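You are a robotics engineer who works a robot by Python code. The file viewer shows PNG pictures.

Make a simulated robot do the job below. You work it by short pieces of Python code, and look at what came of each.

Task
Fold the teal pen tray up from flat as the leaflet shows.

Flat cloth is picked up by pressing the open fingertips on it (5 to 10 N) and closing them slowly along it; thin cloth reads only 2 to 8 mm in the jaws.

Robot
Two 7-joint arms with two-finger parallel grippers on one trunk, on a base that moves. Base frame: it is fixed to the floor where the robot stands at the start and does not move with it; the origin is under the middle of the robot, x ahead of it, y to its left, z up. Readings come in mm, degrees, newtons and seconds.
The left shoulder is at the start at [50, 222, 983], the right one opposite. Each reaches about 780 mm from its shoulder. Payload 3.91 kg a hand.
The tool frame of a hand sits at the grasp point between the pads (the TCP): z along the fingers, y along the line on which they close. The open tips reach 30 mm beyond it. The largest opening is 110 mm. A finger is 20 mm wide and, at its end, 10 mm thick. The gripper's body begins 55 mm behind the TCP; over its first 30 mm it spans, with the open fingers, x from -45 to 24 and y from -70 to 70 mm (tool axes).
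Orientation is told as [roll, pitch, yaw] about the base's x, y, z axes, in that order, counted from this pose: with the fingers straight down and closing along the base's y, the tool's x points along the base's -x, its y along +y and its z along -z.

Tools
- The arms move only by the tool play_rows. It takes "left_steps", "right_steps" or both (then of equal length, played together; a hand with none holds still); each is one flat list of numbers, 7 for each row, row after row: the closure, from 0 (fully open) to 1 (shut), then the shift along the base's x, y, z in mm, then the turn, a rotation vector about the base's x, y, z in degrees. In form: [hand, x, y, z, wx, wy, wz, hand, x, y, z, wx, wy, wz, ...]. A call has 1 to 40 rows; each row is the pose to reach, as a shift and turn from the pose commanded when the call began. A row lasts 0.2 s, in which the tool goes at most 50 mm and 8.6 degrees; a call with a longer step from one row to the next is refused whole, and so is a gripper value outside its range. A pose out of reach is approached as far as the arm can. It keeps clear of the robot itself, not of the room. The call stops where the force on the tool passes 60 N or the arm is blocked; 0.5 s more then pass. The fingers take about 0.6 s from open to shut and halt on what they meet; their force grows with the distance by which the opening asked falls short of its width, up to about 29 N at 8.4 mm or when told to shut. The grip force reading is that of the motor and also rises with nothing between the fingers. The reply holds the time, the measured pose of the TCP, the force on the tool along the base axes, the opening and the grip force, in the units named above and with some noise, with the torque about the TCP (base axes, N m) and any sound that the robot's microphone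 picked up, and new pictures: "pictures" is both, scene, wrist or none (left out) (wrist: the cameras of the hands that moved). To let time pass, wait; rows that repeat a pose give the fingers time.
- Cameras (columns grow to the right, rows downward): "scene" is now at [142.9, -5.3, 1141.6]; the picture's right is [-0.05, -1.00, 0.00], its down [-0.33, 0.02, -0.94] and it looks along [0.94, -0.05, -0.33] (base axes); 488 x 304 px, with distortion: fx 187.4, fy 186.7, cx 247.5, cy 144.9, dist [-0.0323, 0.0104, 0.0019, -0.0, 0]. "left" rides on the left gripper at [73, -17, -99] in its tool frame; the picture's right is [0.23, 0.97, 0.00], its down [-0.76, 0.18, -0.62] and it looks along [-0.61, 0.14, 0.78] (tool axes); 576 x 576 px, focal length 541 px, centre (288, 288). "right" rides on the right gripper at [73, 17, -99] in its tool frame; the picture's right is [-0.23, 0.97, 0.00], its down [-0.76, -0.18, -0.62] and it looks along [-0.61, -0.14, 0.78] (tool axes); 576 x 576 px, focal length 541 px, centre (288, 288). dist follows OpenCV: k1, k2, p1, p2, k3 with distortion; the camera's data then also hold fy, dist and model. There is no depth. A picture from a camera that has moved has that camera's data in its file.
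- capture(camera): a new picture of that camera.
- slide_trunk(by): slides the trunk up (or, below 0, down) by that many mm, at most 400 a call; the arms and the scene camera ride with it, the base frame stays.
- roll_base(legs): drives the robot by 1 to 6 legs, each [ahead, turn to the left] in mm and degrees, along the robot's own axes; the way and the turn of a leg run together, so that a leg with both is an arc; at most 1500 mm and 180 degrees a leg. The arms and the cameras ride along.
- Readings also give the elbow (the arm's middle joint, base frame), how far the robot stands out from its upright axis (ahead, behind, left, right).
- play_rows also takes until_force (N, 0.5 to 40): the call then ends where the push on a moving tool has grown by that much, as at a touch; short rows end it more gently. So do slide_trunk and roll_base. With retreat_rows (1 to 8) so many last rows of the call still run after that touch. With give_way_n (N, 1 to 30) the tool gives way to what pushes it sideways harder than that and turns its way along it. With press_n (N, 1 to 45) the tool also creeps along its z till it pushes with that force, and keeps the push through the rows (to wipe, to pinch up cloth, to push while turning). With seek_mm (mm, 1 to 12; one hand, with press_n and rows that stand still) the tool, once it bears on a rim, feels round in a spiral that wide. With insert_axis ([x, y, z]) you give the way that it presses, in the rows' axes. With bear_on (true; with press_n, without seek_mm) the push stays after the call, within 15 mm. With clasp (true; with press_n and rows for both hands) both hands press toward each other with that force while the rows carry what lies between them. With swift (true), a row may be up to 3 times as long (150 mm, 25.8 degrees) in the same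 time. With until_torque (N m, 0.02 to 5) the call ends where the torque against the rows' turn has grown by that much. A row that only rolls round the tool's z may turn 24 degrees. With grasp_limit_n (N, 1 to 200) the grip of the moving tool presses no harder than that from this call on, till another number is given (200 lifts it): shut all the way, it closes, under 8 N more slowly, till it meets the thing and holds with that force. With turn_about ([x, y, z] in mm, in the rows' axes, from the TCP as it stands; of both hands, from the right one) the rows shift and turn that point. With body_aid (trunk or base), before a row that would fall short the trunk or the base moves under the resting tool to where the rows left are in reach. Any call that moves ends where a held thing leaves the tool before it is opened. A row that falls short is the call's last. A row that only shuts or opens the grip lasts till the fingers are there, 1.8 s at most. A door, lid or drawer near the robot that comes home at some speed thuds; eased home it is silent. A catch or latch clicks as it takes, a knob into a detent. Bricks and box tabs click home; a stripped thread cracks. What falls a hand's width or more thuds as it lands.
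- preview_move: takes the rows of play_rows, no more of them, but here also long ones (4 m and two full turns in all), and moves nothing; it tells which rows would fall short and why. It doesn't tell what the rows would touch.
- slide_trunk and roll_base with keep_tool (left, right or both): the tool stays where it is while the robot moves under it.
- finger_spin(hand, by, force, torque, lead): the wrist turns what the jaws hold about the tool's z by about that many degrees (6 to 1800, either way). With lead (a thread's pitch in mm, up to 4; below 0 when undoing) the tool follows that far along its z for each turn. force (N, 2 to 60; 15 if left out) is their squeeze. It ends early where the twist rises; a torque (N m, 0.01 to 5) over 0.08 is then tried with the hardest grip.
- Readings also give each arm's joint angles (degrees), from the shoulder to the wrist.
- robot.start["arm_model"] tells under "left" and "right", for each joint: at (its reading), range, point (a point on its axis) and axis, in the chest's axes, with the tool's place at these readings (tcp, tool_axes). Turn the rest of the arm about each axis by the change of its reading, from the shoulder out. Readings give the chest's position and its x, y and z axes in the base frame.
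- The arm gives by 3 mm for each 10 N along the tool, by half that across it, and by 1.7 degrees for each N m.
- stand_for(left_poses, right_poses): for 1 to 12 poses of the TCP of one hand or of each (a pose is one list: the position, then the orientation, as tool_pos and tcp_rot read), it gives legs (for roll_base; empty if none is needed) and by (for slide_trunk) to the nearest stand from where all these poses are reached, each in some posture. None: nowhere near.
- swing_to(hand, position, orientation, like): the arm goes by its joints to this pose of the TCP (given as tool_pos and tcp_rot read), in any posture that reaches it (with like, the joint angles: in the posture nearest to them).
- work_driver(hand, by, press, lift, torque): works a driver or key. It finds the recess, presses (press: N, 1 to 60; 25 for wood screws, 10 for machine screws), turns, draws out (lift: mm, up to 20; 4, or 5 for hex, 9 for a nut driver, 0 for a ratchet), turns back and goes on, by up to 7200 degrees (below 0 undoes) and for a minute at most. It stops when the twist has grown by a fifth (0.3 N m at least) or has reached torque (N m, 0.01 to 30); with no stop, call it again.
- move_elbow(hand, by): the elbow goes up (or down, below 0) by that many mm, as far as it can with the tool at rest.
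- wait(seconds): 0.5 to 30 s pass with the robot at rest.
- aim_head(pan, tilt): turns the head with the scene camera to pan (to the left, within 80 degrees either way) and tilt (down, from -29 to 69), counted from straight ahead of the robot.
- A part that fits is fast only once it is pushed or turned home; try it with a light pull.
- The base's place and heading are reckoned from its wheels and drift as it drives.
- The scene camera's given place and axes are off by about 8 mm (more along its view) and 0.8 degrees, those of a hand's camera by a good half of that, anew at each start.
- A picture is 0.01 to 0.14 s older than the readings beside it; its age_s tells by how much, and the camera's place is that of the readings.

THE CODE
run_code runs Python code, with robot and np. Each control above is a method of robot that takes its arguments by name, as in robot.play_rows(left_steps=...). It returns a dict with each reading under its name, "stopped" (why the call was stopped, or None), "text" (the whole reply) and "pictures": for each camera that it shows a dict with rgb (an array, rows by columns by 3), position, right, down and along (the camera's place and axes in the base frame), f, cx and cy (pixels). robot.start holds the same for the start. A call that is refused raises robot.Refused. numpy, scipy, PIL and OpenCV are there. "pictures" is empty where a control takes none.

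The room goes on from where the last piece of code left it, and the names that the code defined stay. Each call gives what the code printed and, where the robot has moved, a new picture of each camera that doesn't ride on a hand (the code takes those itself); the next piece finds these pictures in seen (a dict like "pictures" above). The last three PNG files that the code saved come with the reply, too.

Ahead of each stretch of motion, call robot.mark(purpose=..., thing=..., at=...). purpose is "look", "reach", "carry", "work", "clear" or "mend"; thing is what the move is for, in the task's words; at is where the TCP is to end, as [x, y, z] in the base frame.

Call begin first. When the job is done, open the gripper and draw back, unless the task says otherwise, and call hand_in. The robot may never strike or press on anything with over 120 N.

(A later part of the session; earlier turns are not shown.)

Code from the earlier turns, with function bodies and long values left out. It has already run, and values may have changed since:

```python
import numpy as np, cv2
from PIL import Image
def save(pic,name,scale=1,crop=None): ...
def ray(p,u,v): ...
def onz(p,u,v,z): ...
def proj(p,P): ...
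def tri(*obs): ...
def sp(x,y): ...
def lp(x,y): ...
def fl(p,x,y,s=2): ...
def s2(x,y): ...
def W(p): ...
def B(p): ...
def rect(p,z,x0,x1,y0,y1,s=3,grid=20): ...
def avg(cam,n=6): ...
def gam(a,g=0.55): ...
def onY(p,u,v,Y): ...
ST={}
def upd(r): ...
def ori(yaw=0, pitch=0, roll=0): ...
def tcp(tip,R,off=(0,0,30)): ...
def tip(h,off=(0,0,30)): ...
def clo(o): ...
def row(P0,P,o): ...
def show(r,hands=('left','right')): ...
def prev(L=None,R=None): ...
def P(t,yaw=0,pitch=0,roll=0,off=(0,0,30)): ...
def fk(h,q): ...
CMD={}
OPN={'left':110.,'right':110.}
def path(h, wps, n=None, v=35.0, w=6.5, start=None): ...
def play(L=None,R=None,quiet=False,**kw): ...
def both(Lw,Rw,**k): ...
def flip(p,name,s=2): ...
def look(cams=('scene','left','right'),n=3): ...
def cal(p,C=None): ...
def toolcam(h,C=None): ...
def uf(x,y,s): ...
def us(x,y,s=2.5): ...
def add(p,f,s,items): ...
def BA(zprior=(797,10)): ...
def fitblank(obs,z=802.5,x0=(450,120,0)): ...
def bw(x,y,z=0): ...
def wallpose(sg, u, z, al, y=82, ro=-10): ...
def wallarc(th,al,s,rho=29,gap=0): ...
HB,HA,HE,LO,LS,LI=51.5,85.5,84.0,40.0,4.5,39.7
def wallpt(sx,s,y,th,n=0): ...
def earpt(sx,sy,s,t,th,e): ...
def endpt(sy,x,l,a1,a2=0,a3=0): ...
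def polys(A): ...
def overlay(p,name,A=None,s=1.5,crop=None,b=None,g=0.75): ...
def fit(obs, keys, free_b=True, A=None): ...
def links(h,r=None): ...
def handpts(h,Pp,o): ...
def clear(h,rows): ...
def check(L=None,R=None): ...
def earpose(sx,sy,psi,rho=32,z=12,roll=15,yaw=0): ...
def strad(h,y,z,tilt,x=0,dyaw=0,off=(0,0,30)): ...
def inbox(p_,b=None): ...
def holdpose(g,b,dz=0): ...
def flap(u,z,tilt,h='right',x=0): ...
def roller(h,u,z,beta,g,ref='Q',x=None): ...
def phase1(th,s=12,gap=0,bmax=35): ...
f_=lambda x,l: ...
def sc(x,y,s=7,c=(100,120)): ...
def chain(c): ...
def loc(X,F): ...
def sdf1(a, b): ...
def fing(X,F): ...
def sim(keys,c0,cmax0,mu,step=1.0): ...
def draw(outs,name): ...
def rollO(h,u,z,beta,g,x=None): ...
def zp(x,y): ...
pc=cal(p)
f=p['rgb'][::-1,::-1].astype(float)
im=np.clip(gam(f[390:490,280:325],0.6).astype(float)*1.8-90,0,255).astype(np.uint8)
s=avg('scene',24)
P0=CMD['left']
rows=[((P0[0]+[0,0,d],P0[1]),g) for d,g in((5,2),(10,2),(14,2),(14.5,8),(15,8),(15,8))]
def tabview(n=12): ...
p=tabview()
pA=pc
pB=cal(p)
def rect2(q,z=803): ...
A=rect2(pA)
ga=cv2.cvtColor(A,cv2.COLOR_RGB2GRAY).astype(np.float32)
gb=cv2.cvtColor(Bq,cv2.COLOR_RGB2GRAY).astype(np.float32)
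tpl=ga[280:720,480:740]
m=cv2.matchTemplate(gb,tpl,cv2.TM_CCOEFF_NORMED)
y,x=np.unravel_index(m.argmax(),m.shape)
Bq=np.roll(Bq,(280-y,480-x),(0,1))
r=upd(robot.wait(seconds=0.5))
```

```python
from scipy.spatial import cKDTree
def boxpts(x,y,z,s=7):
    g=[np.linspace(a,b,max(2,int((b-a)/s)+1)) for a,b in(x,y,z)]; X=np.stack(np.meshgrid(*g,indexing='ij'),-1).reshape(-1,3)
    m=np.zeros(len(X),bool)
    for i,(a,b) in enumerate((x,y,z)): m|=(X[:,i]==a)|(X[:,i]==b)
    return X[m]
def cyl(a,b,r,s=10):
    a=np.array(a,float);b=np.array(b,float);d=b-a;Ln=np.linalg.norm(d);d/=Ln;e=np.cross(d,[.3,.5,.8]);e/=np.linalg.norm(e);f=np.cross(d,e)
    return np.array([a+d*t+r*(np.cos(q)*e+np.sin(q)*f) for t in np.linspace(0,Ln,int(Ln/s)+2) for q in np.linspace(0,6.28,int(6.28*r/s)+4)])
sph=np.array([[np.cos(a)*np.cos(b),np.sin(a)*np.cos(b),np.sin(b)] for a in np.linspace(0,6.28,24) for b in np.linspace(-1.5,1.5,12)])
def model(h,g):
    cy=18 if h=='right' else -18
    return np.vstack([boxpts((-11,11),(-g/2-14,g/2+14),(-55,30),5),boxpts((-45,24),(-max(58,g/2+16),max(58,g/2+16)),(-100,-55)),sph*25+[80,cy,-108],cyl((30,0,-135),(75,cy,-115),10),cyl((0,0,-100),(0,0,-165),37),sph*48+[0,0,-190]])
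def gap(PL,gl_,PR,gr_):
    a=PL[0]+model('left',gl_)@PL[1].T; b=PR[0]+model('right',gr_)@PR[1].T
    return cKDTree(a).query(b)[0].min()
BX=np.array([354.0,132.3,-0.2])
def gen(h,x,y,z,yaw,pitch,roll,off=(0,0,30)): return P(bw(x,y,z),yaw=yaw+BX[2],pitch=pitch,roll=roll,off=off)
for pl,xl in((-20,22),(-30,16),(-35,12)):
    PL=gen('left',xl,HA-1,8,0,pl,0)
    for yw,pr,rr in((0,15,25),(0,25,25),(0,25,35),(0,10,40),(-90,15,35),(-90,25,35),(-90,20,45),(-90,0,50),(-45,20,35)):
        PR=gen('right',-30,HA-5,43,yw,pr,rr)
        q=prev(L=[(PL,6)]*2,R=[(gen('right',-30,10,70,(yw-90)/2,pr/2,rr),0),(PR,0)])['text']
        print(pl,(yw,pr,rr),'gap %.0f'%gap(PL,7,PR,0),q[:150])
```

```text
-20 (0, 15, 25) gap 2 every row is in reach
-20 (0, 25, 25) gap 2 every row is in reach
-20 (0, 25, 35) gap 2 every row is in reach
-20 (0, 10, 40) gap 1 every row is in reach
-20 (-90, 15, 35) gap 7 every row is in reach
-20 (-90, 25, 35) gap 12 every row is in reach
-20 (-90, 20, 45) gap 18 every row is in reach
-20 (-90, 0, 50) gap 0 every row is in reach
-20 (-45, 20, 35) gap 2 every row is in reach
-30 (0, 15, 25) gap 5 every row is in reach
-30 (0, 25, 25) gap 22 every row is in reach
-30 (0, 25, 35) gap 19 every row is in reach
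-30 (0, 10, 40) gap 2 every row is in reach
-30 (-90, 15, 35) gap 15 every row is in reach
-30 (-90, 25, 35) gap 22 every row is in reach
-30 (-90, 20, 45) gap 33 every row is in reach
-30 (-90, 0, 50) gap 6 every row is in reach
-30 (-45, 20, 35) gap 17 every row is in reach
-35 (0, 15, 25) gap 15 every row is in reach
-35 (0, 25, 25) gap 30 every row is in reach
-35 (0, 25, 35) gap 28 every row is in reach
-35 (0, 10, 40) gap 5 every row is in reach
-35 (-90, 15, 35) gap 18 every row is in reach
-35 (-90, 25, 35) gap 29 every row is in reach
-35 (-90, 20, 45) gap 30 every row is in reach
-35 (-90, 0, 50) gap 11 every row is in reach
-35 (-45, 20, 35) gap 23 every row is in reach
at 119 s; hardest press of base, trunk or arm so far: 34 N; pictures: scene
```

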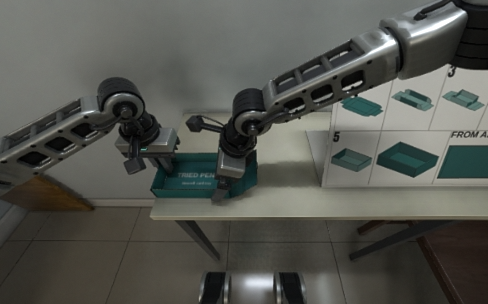

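```python
CMD['left']=None; t0=tip('left'); x0=t0[0]
rows=[]
for f in(0.15,0.35,0.55,0.75,0.92,1):
    p_=33*f; rows.append((P((x0-23*np.sin(np.radians(p_)),216.6,826.5-22*np.cos(np.radians(p_))+3.2*min(1,f*2)),yaw=-0.3,pitch=-p_),8))
rows+=[(rows[-1][0],3)]*3
print(inbox(rows[-1][0][0]+rows[-1][0][1]@[0,0,30]),min(gap(q,8,ST['right'],102) for q,o in rows[::2]))
if check(rows):
    robot.mark(purpose='mend',thing='left tab into its slot',at=B(rows[-1][0][0]).tolist())
    r=play(L=rows,grasp_limit_n=8)
    V=look(); overlay(V['left'],'a.png',s=2); overlay(V['scene'],'c.png',s=5,crop=(90,100,290,220))
```

```text
[11.4 84.3  9.2] 38.148527264845626
every row is in reach
left 9 rows clear: wall 78 leaflet 324 body over table 57
t 121.0 stopped None
left tip [366.7 215.9 810.5] rpy [-0.2 32.9 -0.6] F [0.2 0.3 0.2] T [-0.01, -0.02, 0.02] open 6.0 grip 9.1 elbow [ 269.2  403.7 1012.2] j [65.6, 41.4, -75.0, 87.7, -84.1, 110.8, -132.2]
right tip [353.1  81.1 807.1] rpy [ -0.1  22.2 -89.8] F [-0.2  0.5  0.3] T [-0.02, 0.01, 0.02] open 102.5 grip 16.3 elbow [ 343.7 -253.2 1152.3] j [100.6, 9.1, -119.3, 104.6, -86.7, 38.7, 1.9]
  >> left joints allow a turn about the tool's z of: [40.0, -300.0]
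  >> hardest press of base, trunk or arm so far: 34 N
  >> stops so far: 1
at 121 s; hardest press of base, trunk or arm so far: 34 N; pictures: scene, a.png, c.png
```

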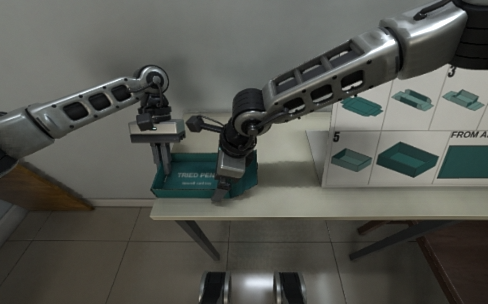

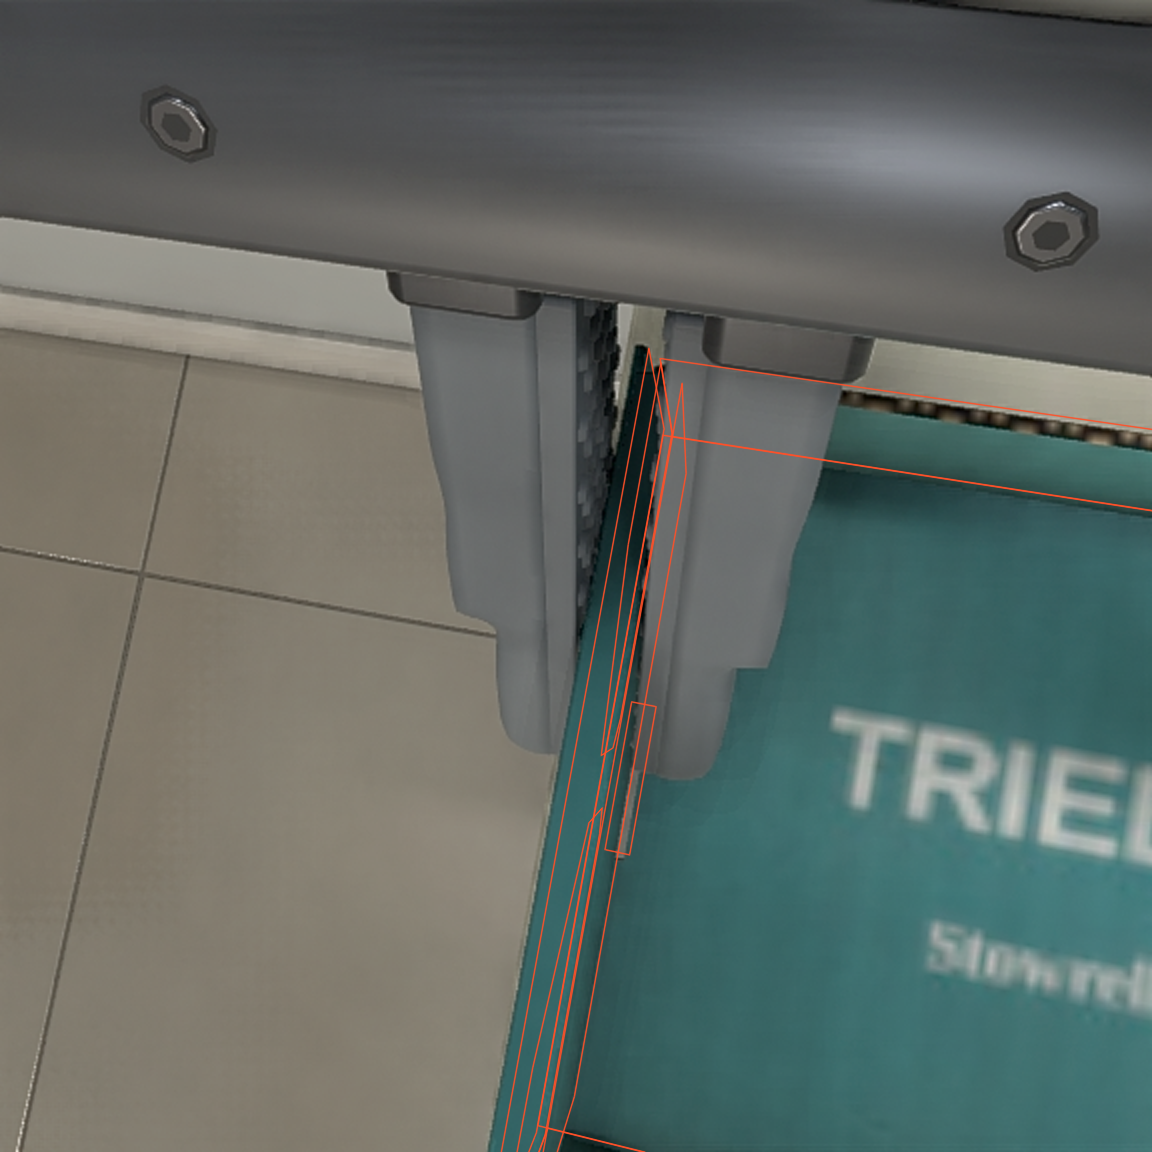

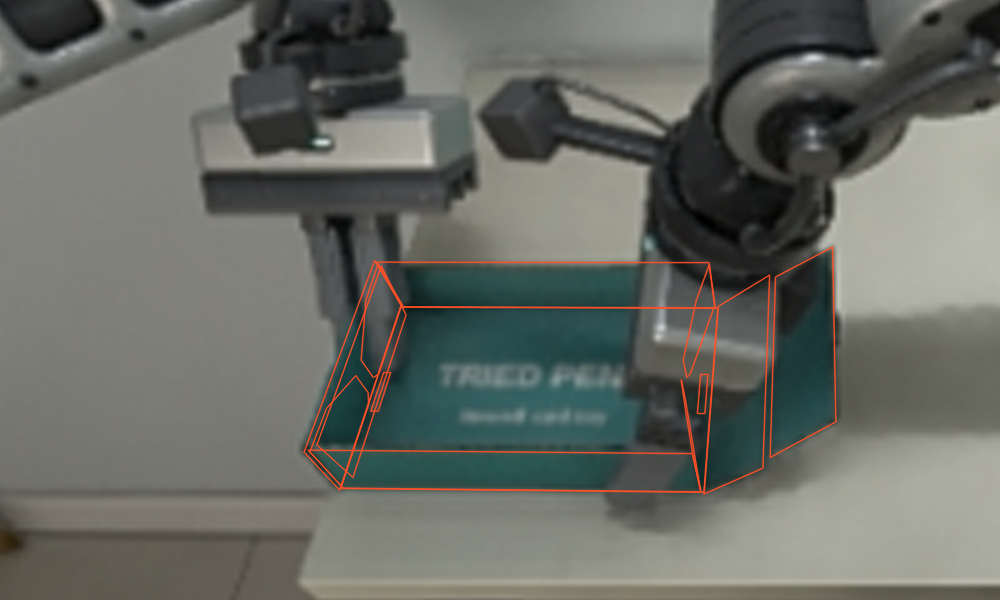

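```python
CMD['right']=None; P0=ST['right']
def presser(h,x,u,z,pitch=24,roll=32):
    sy=1 if h=='right' else -1   # the right hand presses the left rim
    return gen(h,x,sy*(HA+u),z,-90*sy,pitch,sy*roll)
OPN['right']=110
wps=[((P0[0]+[0,0,30],P0[1]),110),((P0[0]+[-2,6,52],P0[1]),110),(presser('right',-24,-70,66,16,29),20),(presser('right',-30,-12,59),0),(presser('right',-30,-5,52),0)]
rows=[(P0,110)]*2+path('right',wps,v=24)
print([round(gap(ST['left'],7,q,o)) for q,o in rows[::2]+[(presser('right',-30,-5,43),0)]])
if check(R=rows):
    robot.mark(purpose='reach',thing='top of the left inner wall',at=B(rows[-1][0][0]).tolist())
    r=play(R=rows); print(inbox(tip('right'))-[0,HA,0])
    V=look(); overlay(V['left'],'a.png',s=2); overlay(V['right'],'b.png',s=2); overlay(V['scene'],'c.png',s=5,crop=(90,100,290,220))
```

```text
[46, 46, 52, 38, 39, 20, 21]
every row is in reach
right 12 rows clear: wall 187 leaflet 85 body over table 68
t 124.1 stopped None
left tip [367.  216.2 810.1] rpy [ 0.  32.6 -0.6] F [ 0.9  0.5 -0.1] T [0.0, -0.04, -0.06] open 6.0 grip 8.7 elbow [ 269.2  403.7 1012.2] j [65.5, 41.5, -75.0, 87.8, -84.3, 110.7, -132.3]
right tip [324.3 213.  854.6] rpy [ 24.1  32.2 -90.2] F [-1.5 -1.7  2. ] T [-0.02, 0.04, 0.03] open 46.5 grip 0.4 elbow [ 323.8 -123.9 1168.5] j [104.8, -15.5, -114.6, 105.4, -129.9, 51.6, 60.8]
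  >> right joints allow a turn about the tool's z of: [160.0, -40.0]
  >> hardest press of base, trunk or arm so far: 34 N
  >> stops so far: 1
[-29.9  -4.9  52.6]
at 125 s; hardest press of base, trunk or arm so far: 34 N; pictures: scene, a.png, b.png, c.png
```

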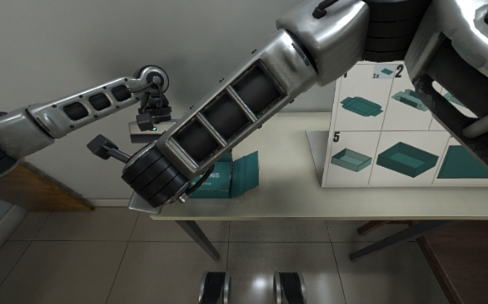

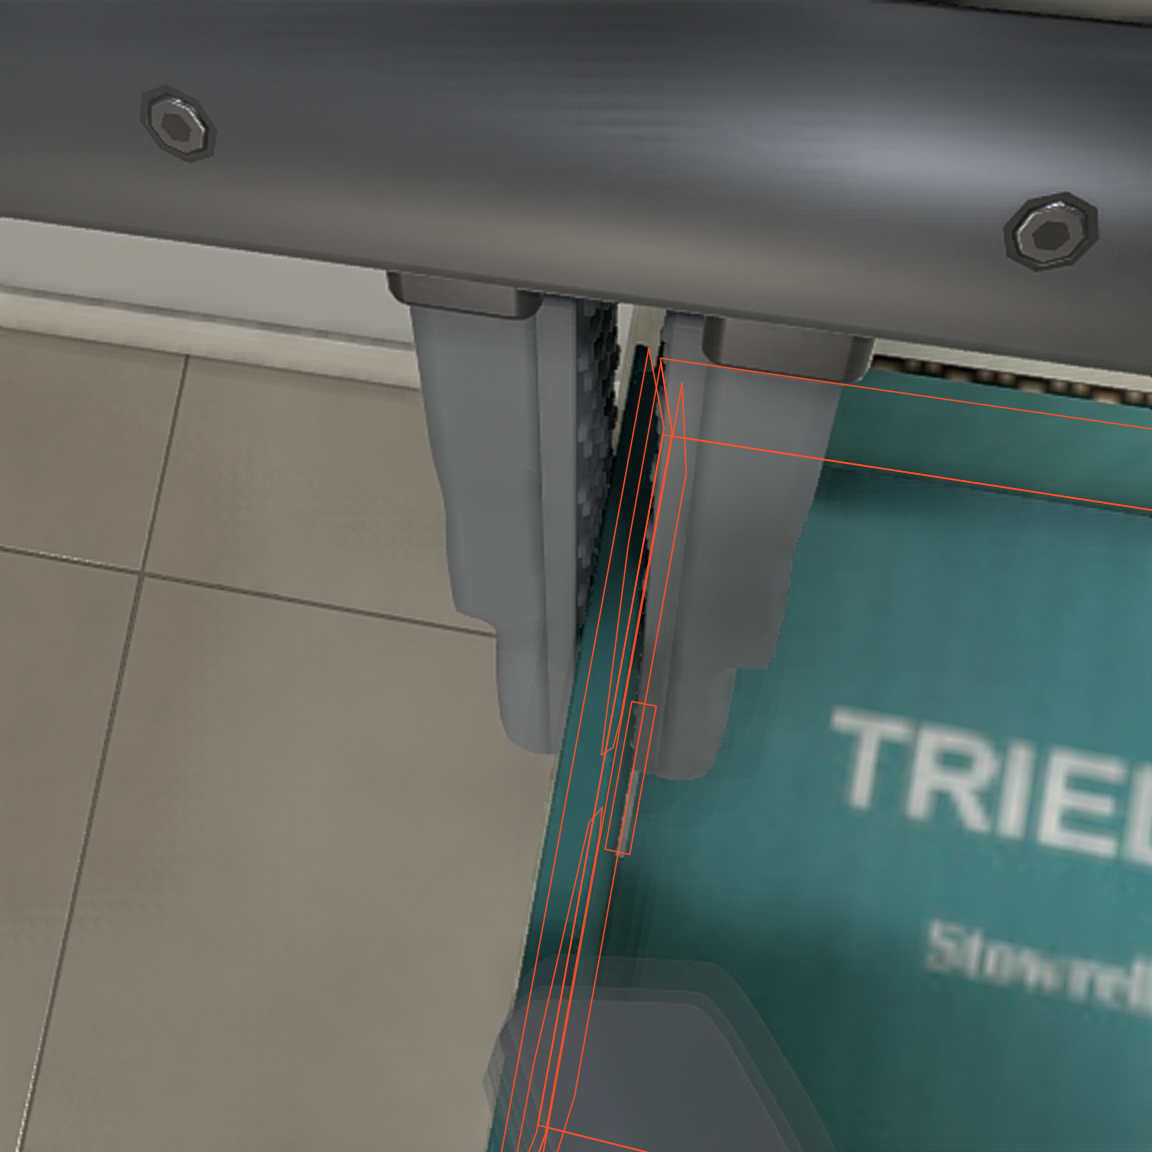

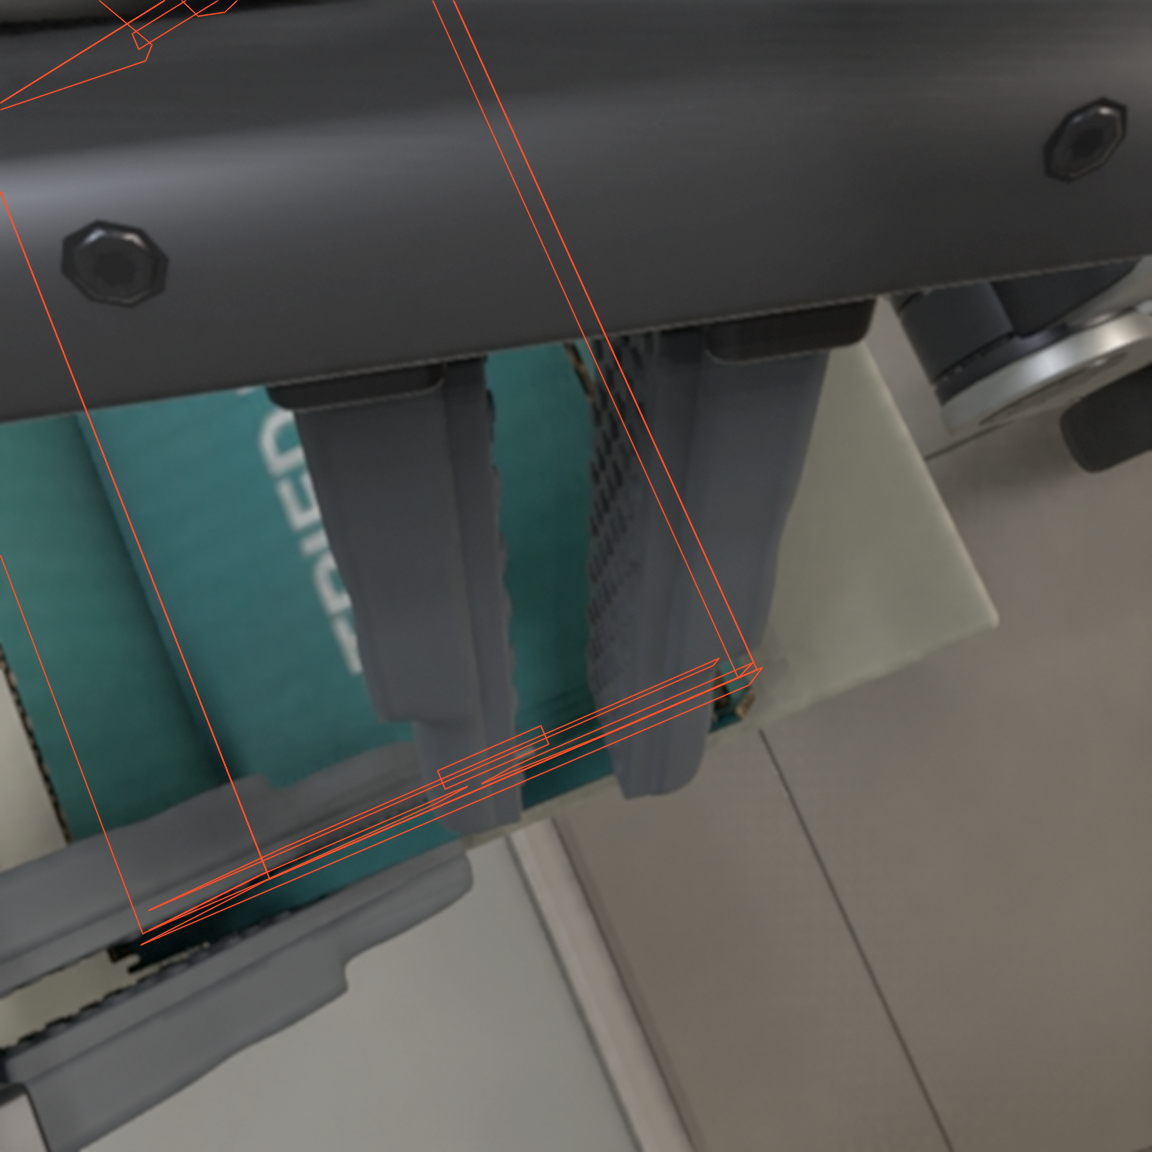

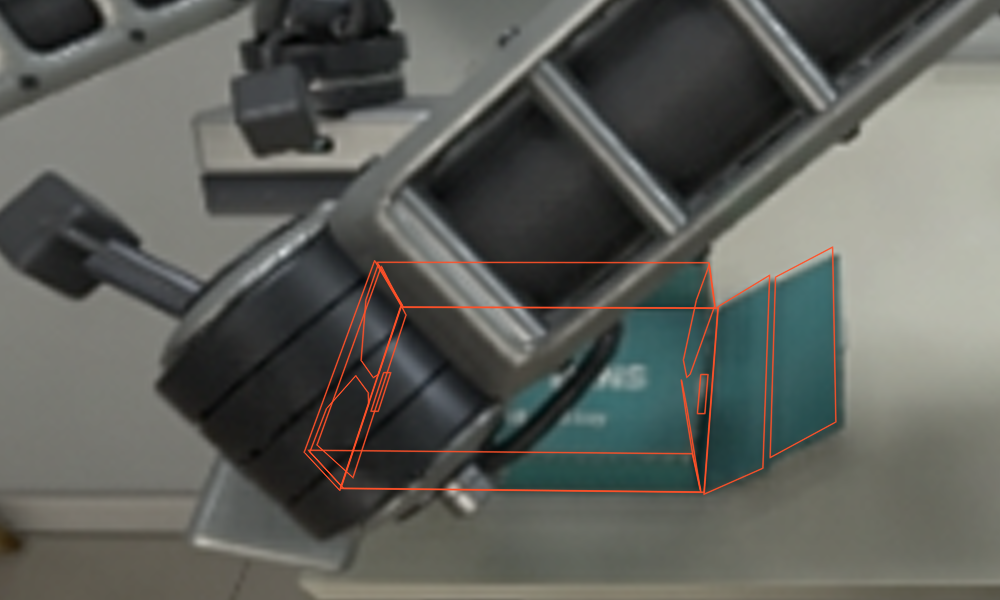

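```python
r=upd(robot.wait(seconds=0.5)); show(r); print(inbox(tip('right'))-[0,HA,0])
V=look(); overlay(V['left'],'a.png',s=2); overlay(V['right'],'b.png',s=2)
```

```text
t 125.7 stopped None
left tip [366.7 215.8 810.5] rpy [-0.2 33.  -0.6] F [0.4 1.  0.6] T [-0.0, -0.02, 0.0] open 6.0 grip 9.6 elbow [ 269.2  403.7 1012.2] j [65.5, 41.4, -75.0, 87.7, -84.1, 110.8, -132.2]
right tip [324.8 212.8 855.1] rpy [ 24.2  32.1 -90.1] F [0.4 0.5 0.2] T [0.04, 0.0, -0.03] open 0.0 grip 10.4 elbow [ 321.1 -124.7 1169.1] j [104.7, -15.4, -114.7, 105.2, -129.8, 51.5, 60.6]
  >> hardest press of base, trunk or arm so far: 34 N
  >> stops so far: 1
[-29.4  -5.1  53.1]
at 126 s; hardest press of base, trunk or arm so far: 34 N; pictures: scene, a.png, b.png
```

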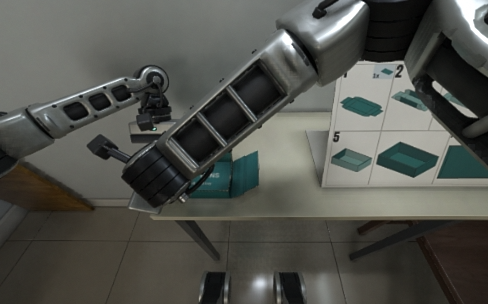

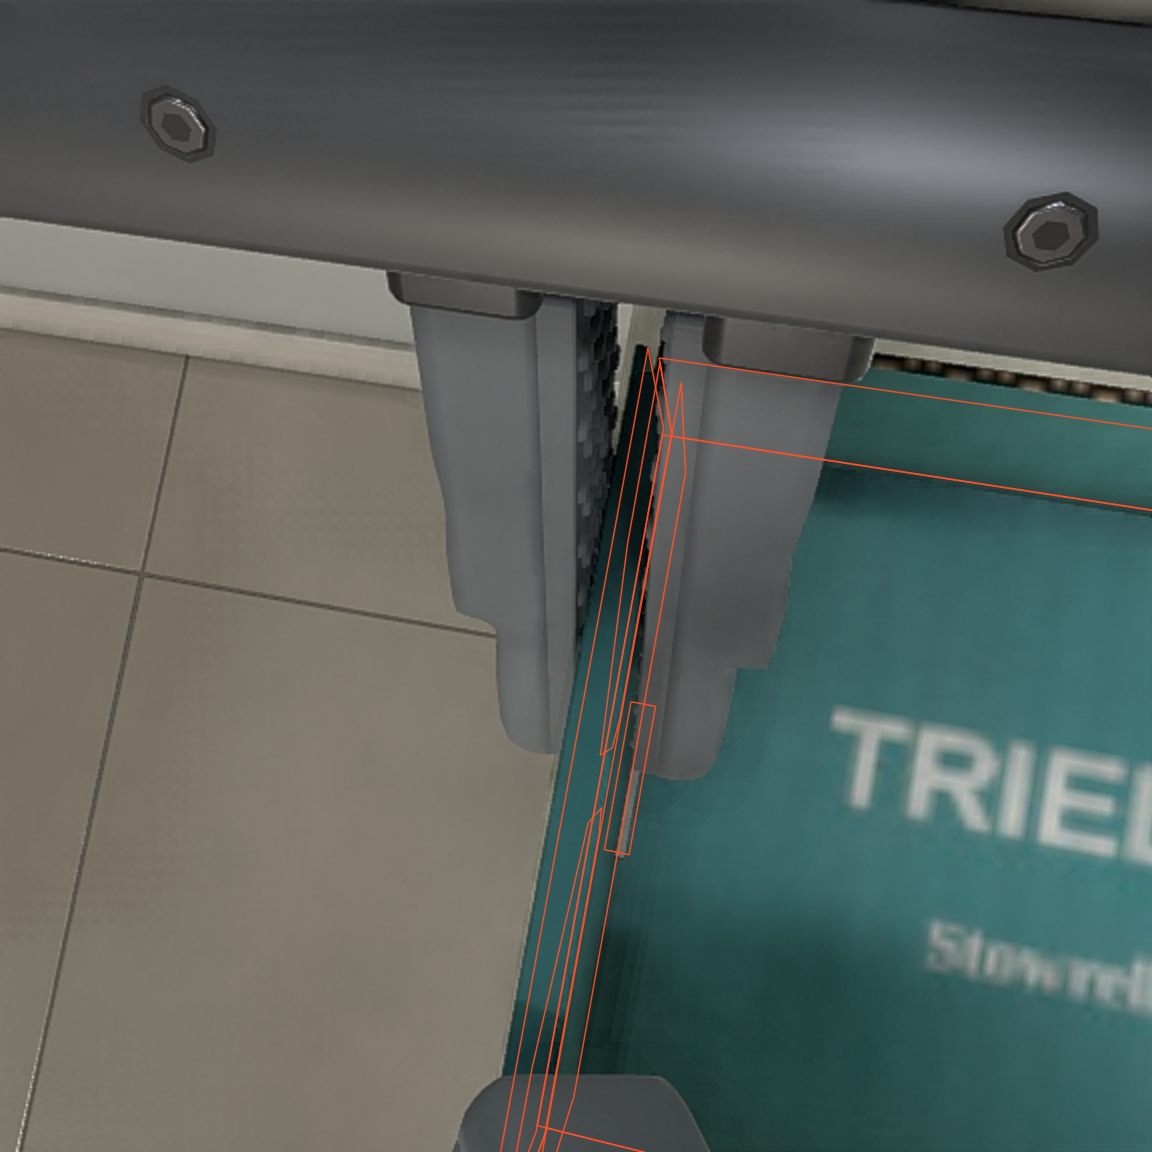

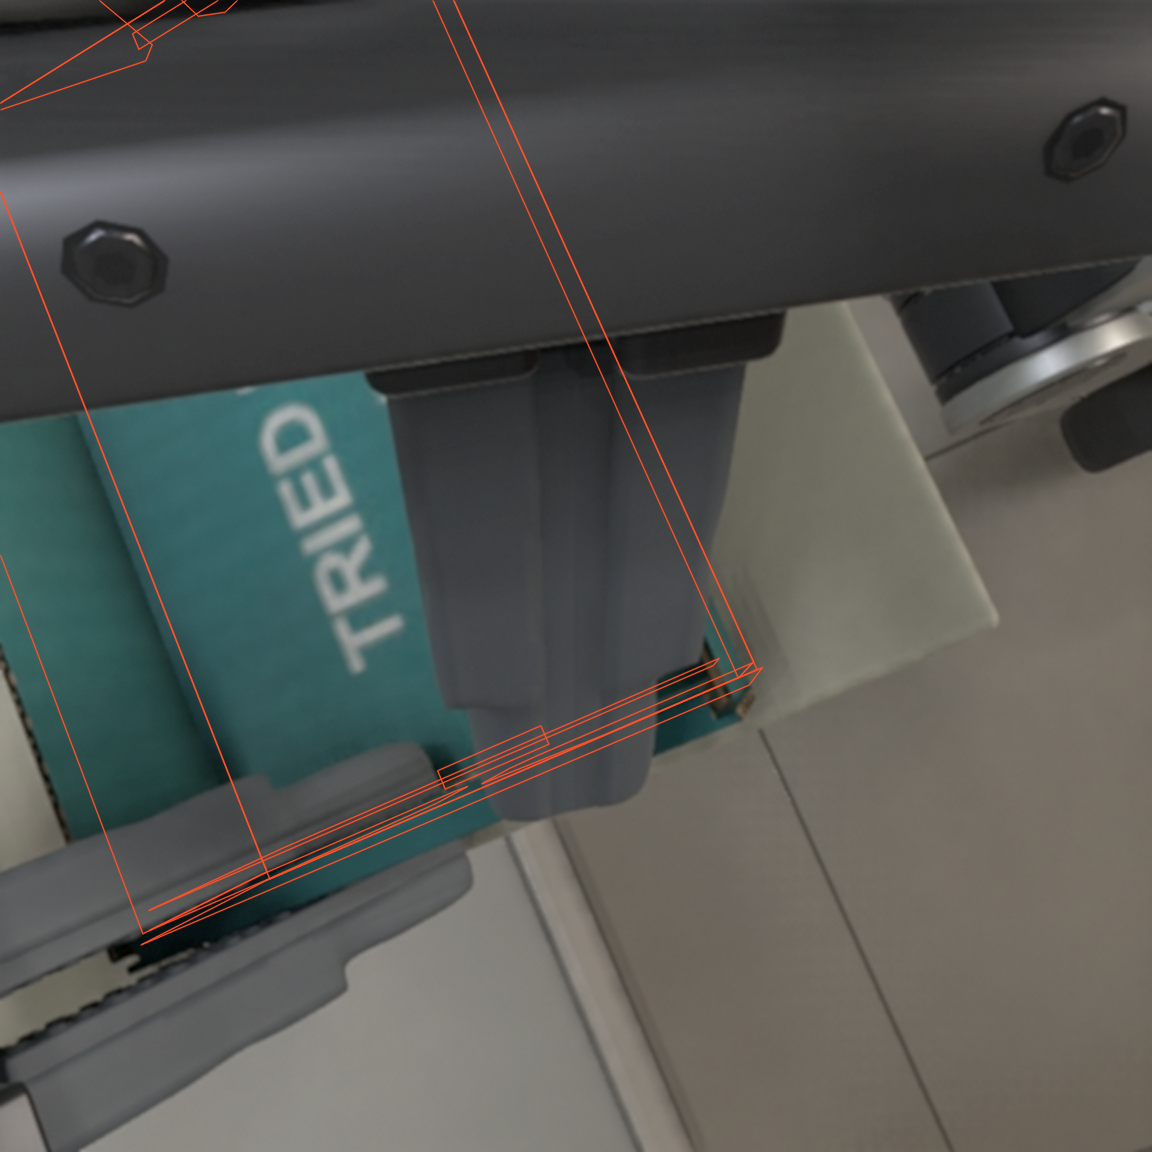

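```python
Rp=cal(V['right'])
for x,y in((660,757),(742,722),(490,820),(330,890)): print(inbox(W(onz(Rp,*uf(x,y,2),844)))-[0,HA,0])
print('tip corners',[inbox(tip('right',c))-[0,HA,0] for c in((10,0,30),(-10,0,30),(0,6,29),(0,-6,29))])
CMD['right']=None; P0=ST['right']
rows=[((P0[0]+[0,dy,-d],P0[1]),0) for dy,d in((1.5,3),(2.5,6),(2.5,8.5),(2.5,11),(2.5,13.5),(2.5,16),(2.5,18.5),(2.5,21))]
robot.mark(purpose='work',thing='left tab into its slot',at=B(P0[0]+[0,2.5,-10]).tolist())
r=play(R=rows,until_force=18); print(inbox(tip('right'))-[0,HA,0])
p=tabview()
```

```text
[-37.    4.3  42. ]
[-49.7   4.3  42. ]
[-10.1   3.2  42. ]
[17.6  3.5 42. ]
tip corners [array([-29.5,   3.4,  58.4]), array([-29.4, -13.6,  47.8]), array([-24.4,  -6.9,  56. ]), array([-35.3,  -4.3,  51.8])]
t 127.8 stopped stopped in row 8 (right hand): the force on the tool changed by as much as was asked; the commanded pose now lies on the row's line, as far along as the tool got
left tip [366.8 215.9 810.1] rpy [-0.2 33.  -0.7] F [ 1.2  1.8 -0.4] T [-0.01, 0.02, -0.08] open 6.0 grip 9.3 elbow [ 265.1  403.  1010.9] j [65.7, 41.4, -74.9, 87.7, -84.0, 111.0, -132.2]
right tip [326.  217.3 848.8] rpy [ 24.6  32.6 -90. ] F [-0.6 -2.1  4.4] T [0.03, 0.02, 0.03] open 0.0 grip 9.8 elbow [ 329.5 -131.5 1147.5] j [100.5, -14.8, -113.2, 104.5, -132.3, 54.4, 58.6]
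  >> right joints allow a turn about the tool's z of: [160.0, -50.0]
  >> hardest press of base, trunk or arm so far: 34 N
  >> stops so far: 1
  >> stopped in row 8 (right hand): the force on the tool changed by as much as was asked; the commanded pose now lies on the row's line, as far along as the tool got
[-28.3  -0.6  46.8]
at 128 s; hardest press of base, trunk or arm so far: 34 N; pictures: scene, a.png, b.png
```

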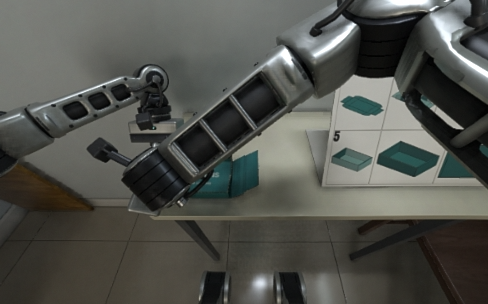

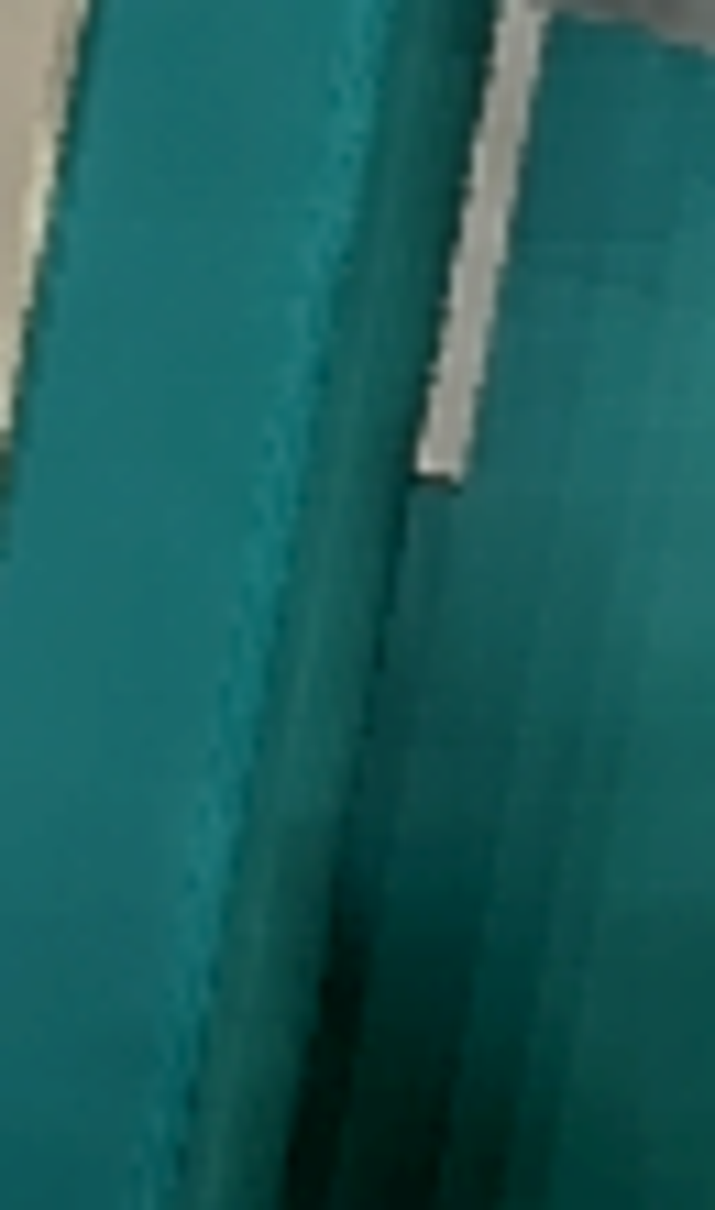

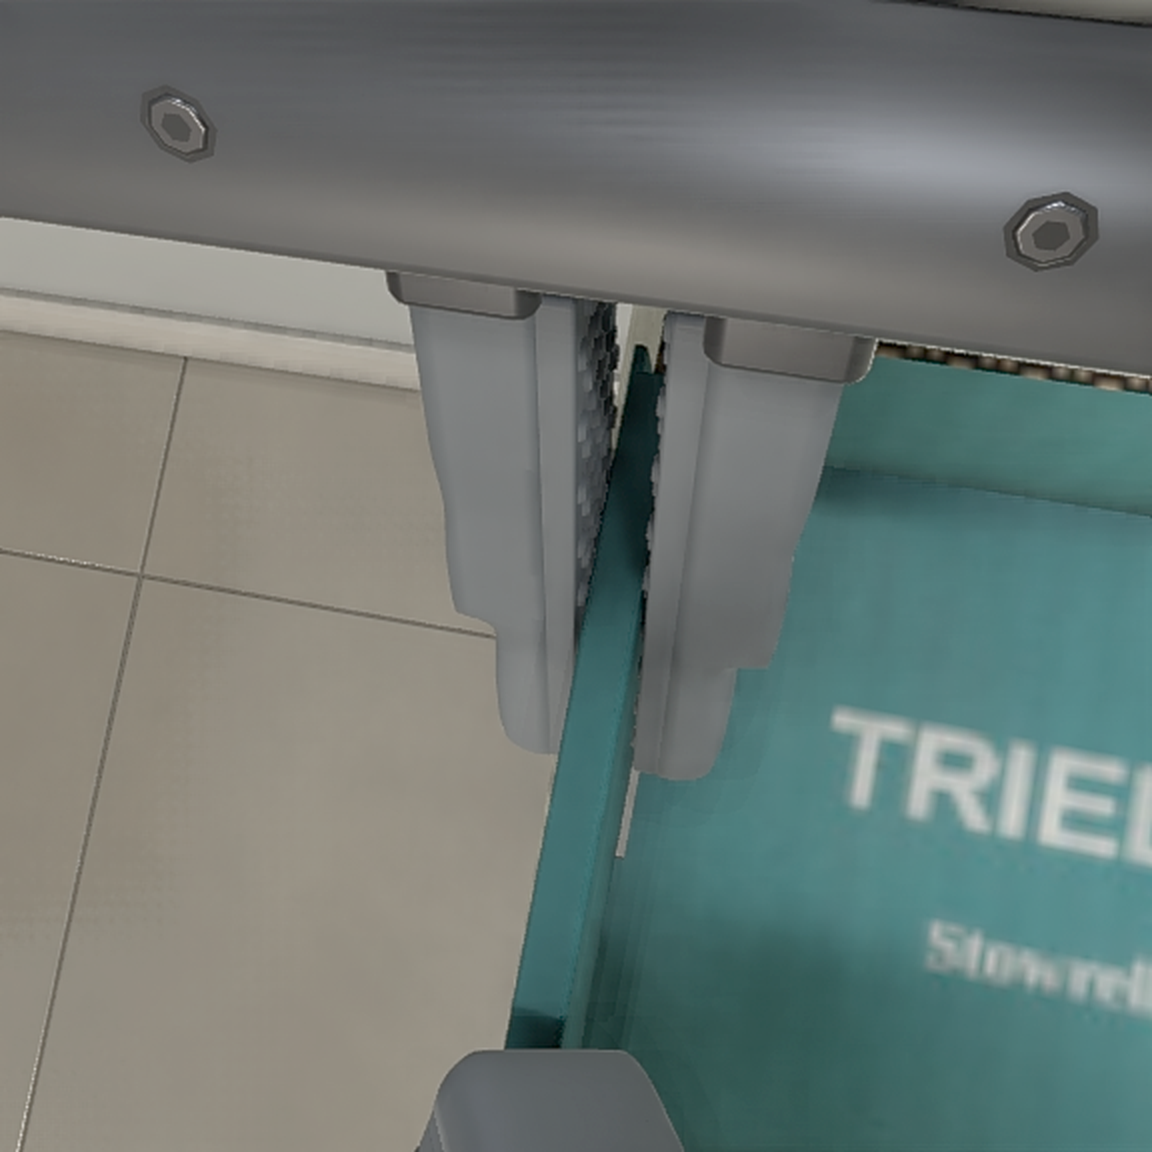

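```python
pre=p
CMD['right']=None; P0=ST['right']
rows=[((P0[0]+[0,0,-d],P0[1]),0) for d in(3,6,9,11.5,13.5,13.5)]
r=play(R=rows); print(inbox(tip('right'))-[0,HA,0])
p=tabview()
def cmp(a,b,box,s=8):
    x0,y0,x1,y1=box; return np.hstack([cv2.resize(np.ascontiguousarray(gam(q['rgb'][::-1,::-1][y0:y1,x0:x1],0.5)),None,fx=s,fy=s,interpolation=cv2.INTER_CUBIC) for q in(a,b)])
Image.fromarray(np.vstack([cmp(pre,p,(295,160,355,220),9),cmp(pre,p,(280,380,340,440),9)])).save('a.png')
q=avg('right',6); flip(dict(rgb=gam(q['rgb'],0.6)),'c.png',2)
```

```text
t 129.1 stopped None
left tip [366.7 216.1 810.1] rpy [-0.1 32.7 -0.7] F [ 2.5  1.8 -0.6] T [-0.01, 0.02, -0.1] open 6.6 grip 9.1 elbow [ 265.1  403.  1010.9] j [65.6, 41.4, -75.0, 87.6, -84.2, 110.9, -132.3]
right tip [325.1 216.9 844.9] rpy [ 24.7  33.3 -89.9] F [-1.3 -2.2 27.1] T [0.24, -0.06, -0.03] open 0.0 grip 9.9 elbow [ 329.9 -127.2 1142.7] j [99.5, -14.7, -113.6, 104.2, -133.8, 54.3, 59.1]
  >> right joints allow a turn about the tool's z of: [160.0, -50.0]
  >> hardest press of base, trunk or arm so far: 34 N
  >> stops so far: 1
[-29.2  -1.   42.9]
at 130 s; hardest press of base, trunk or arm so far: 34 N; pictures: scene, b.png, a.png, c.png
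```

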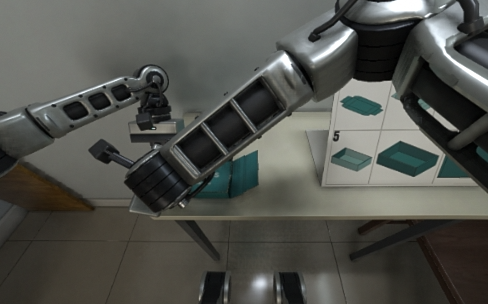

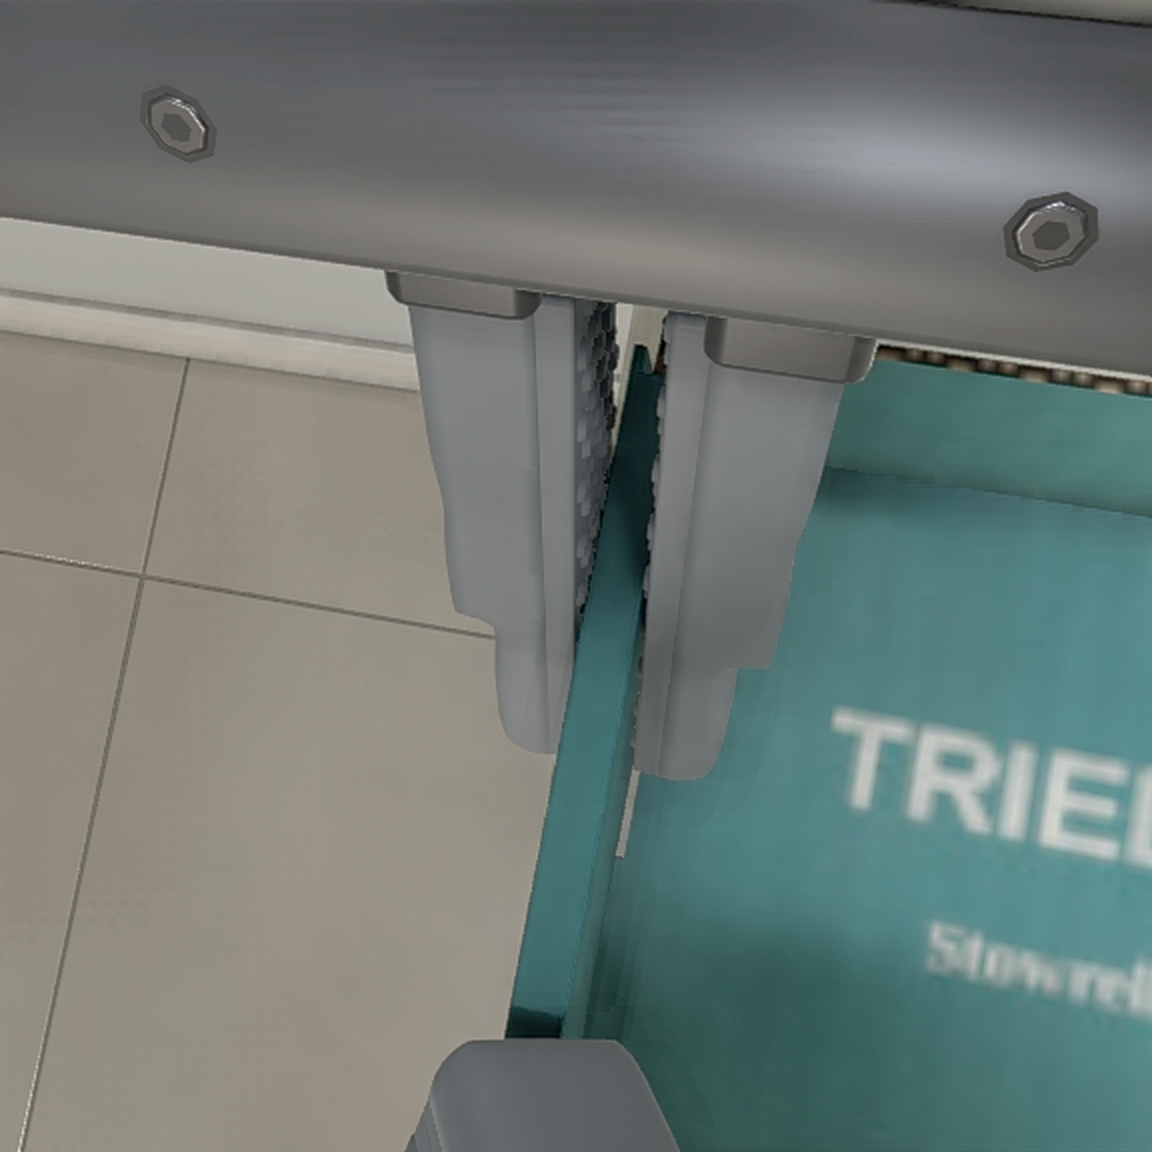

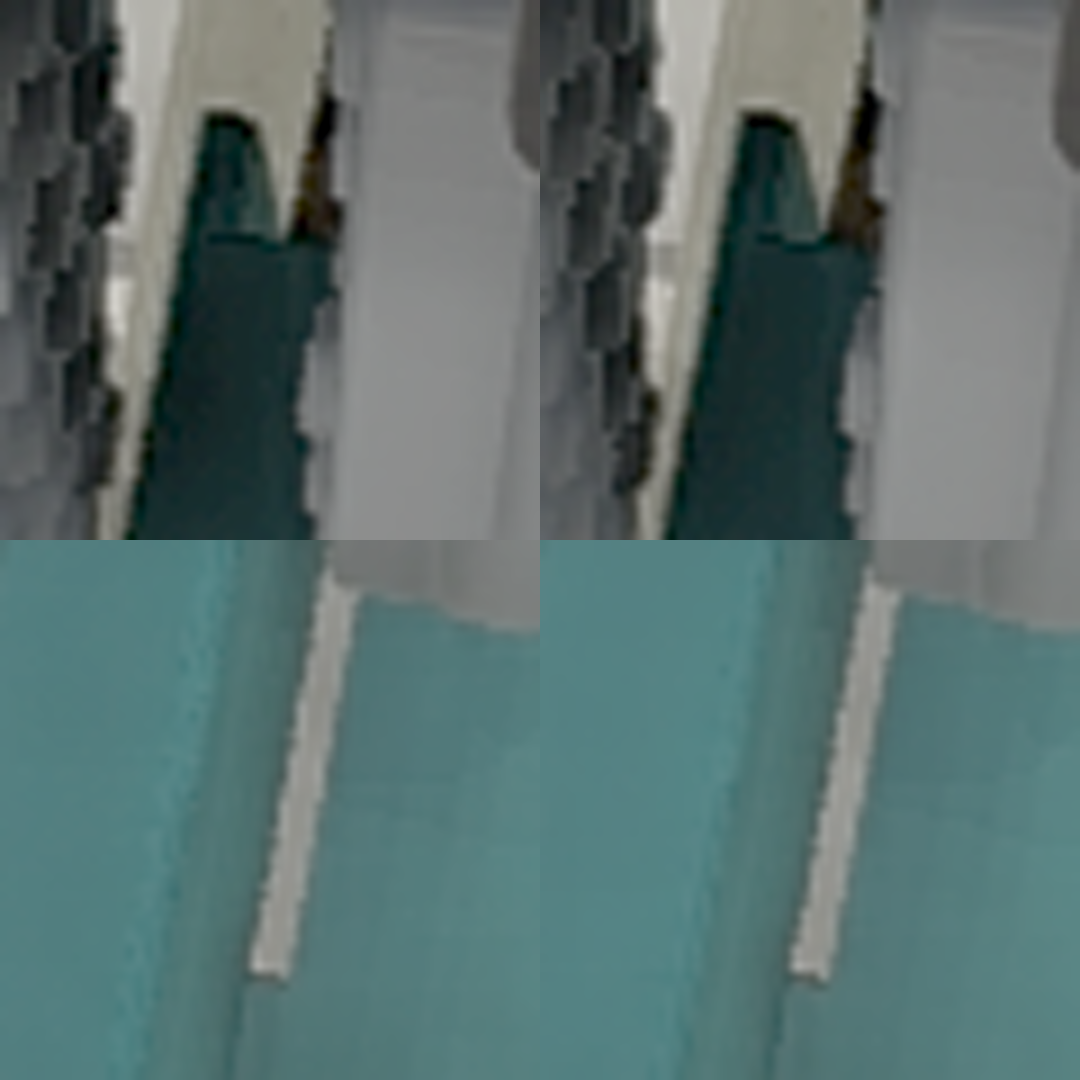

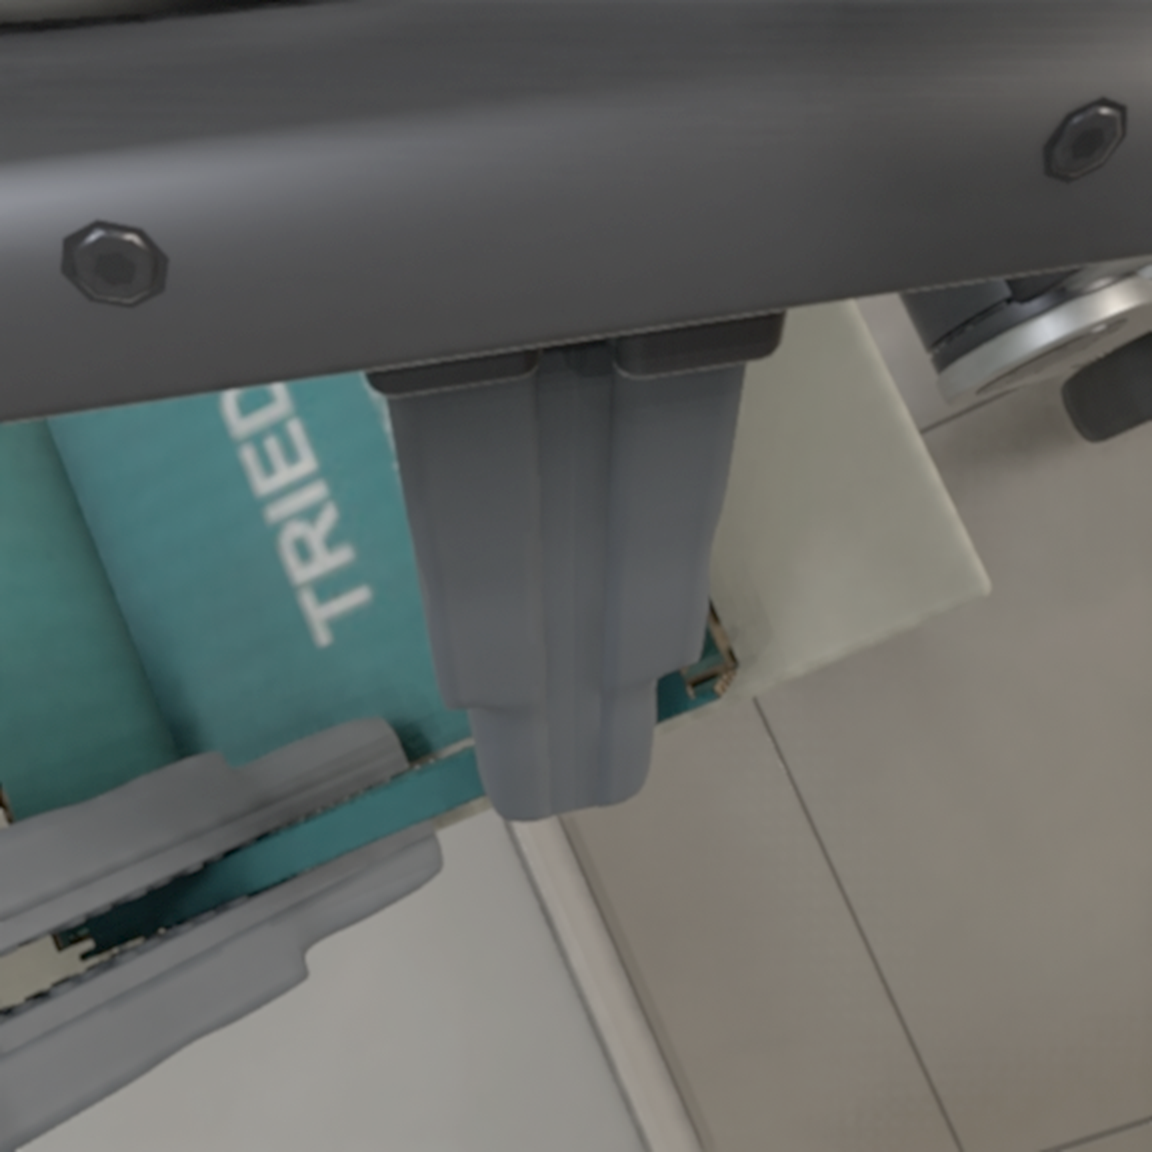

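```python
PL=CMD['left']
r=play(L=[(PL,13)]*4)
p=tabview()
q=avg('right',6); flip(dict(rgb=gam(q['rgb'],0.6)),'c.png',2)
```

```text
t 131.4 stopped None
left tip [366.4 216.9 809.6] rpy [-0.  32.7 -0.6] F [-0.3  0.9  0.2] T [0.03, 0.02, 0.01] open 13.3 grip 0.1 elbow [ 265.1  402.4 1011.2] j [65.7, 41.4, -75.0, 87.4, -84.2, 111.0, -132.4]
right tip [325.2 217.2 844.7] rpy [ 24.9  33.3 -89.8] F [-0.3 -0.8 24.7] T [0.32, -0.11, -0.01] open 0.0 grip 10.3 elbow [ 329.9 -127.2 1142.7] j [99.4, -14.7, -113.6, 104.2, -134.0, 54.2, 59.2]
  >> left joints allow a turn about the tool's z of: [40.0, -300.0]
  >> hardest press of base, trunk or arm so far: 34 N
  >> stops so far: 1
at 131 s; hardest press of base, trunk or arm so far: 34 N; pictures: scene, a.png, b.png, c.png
```

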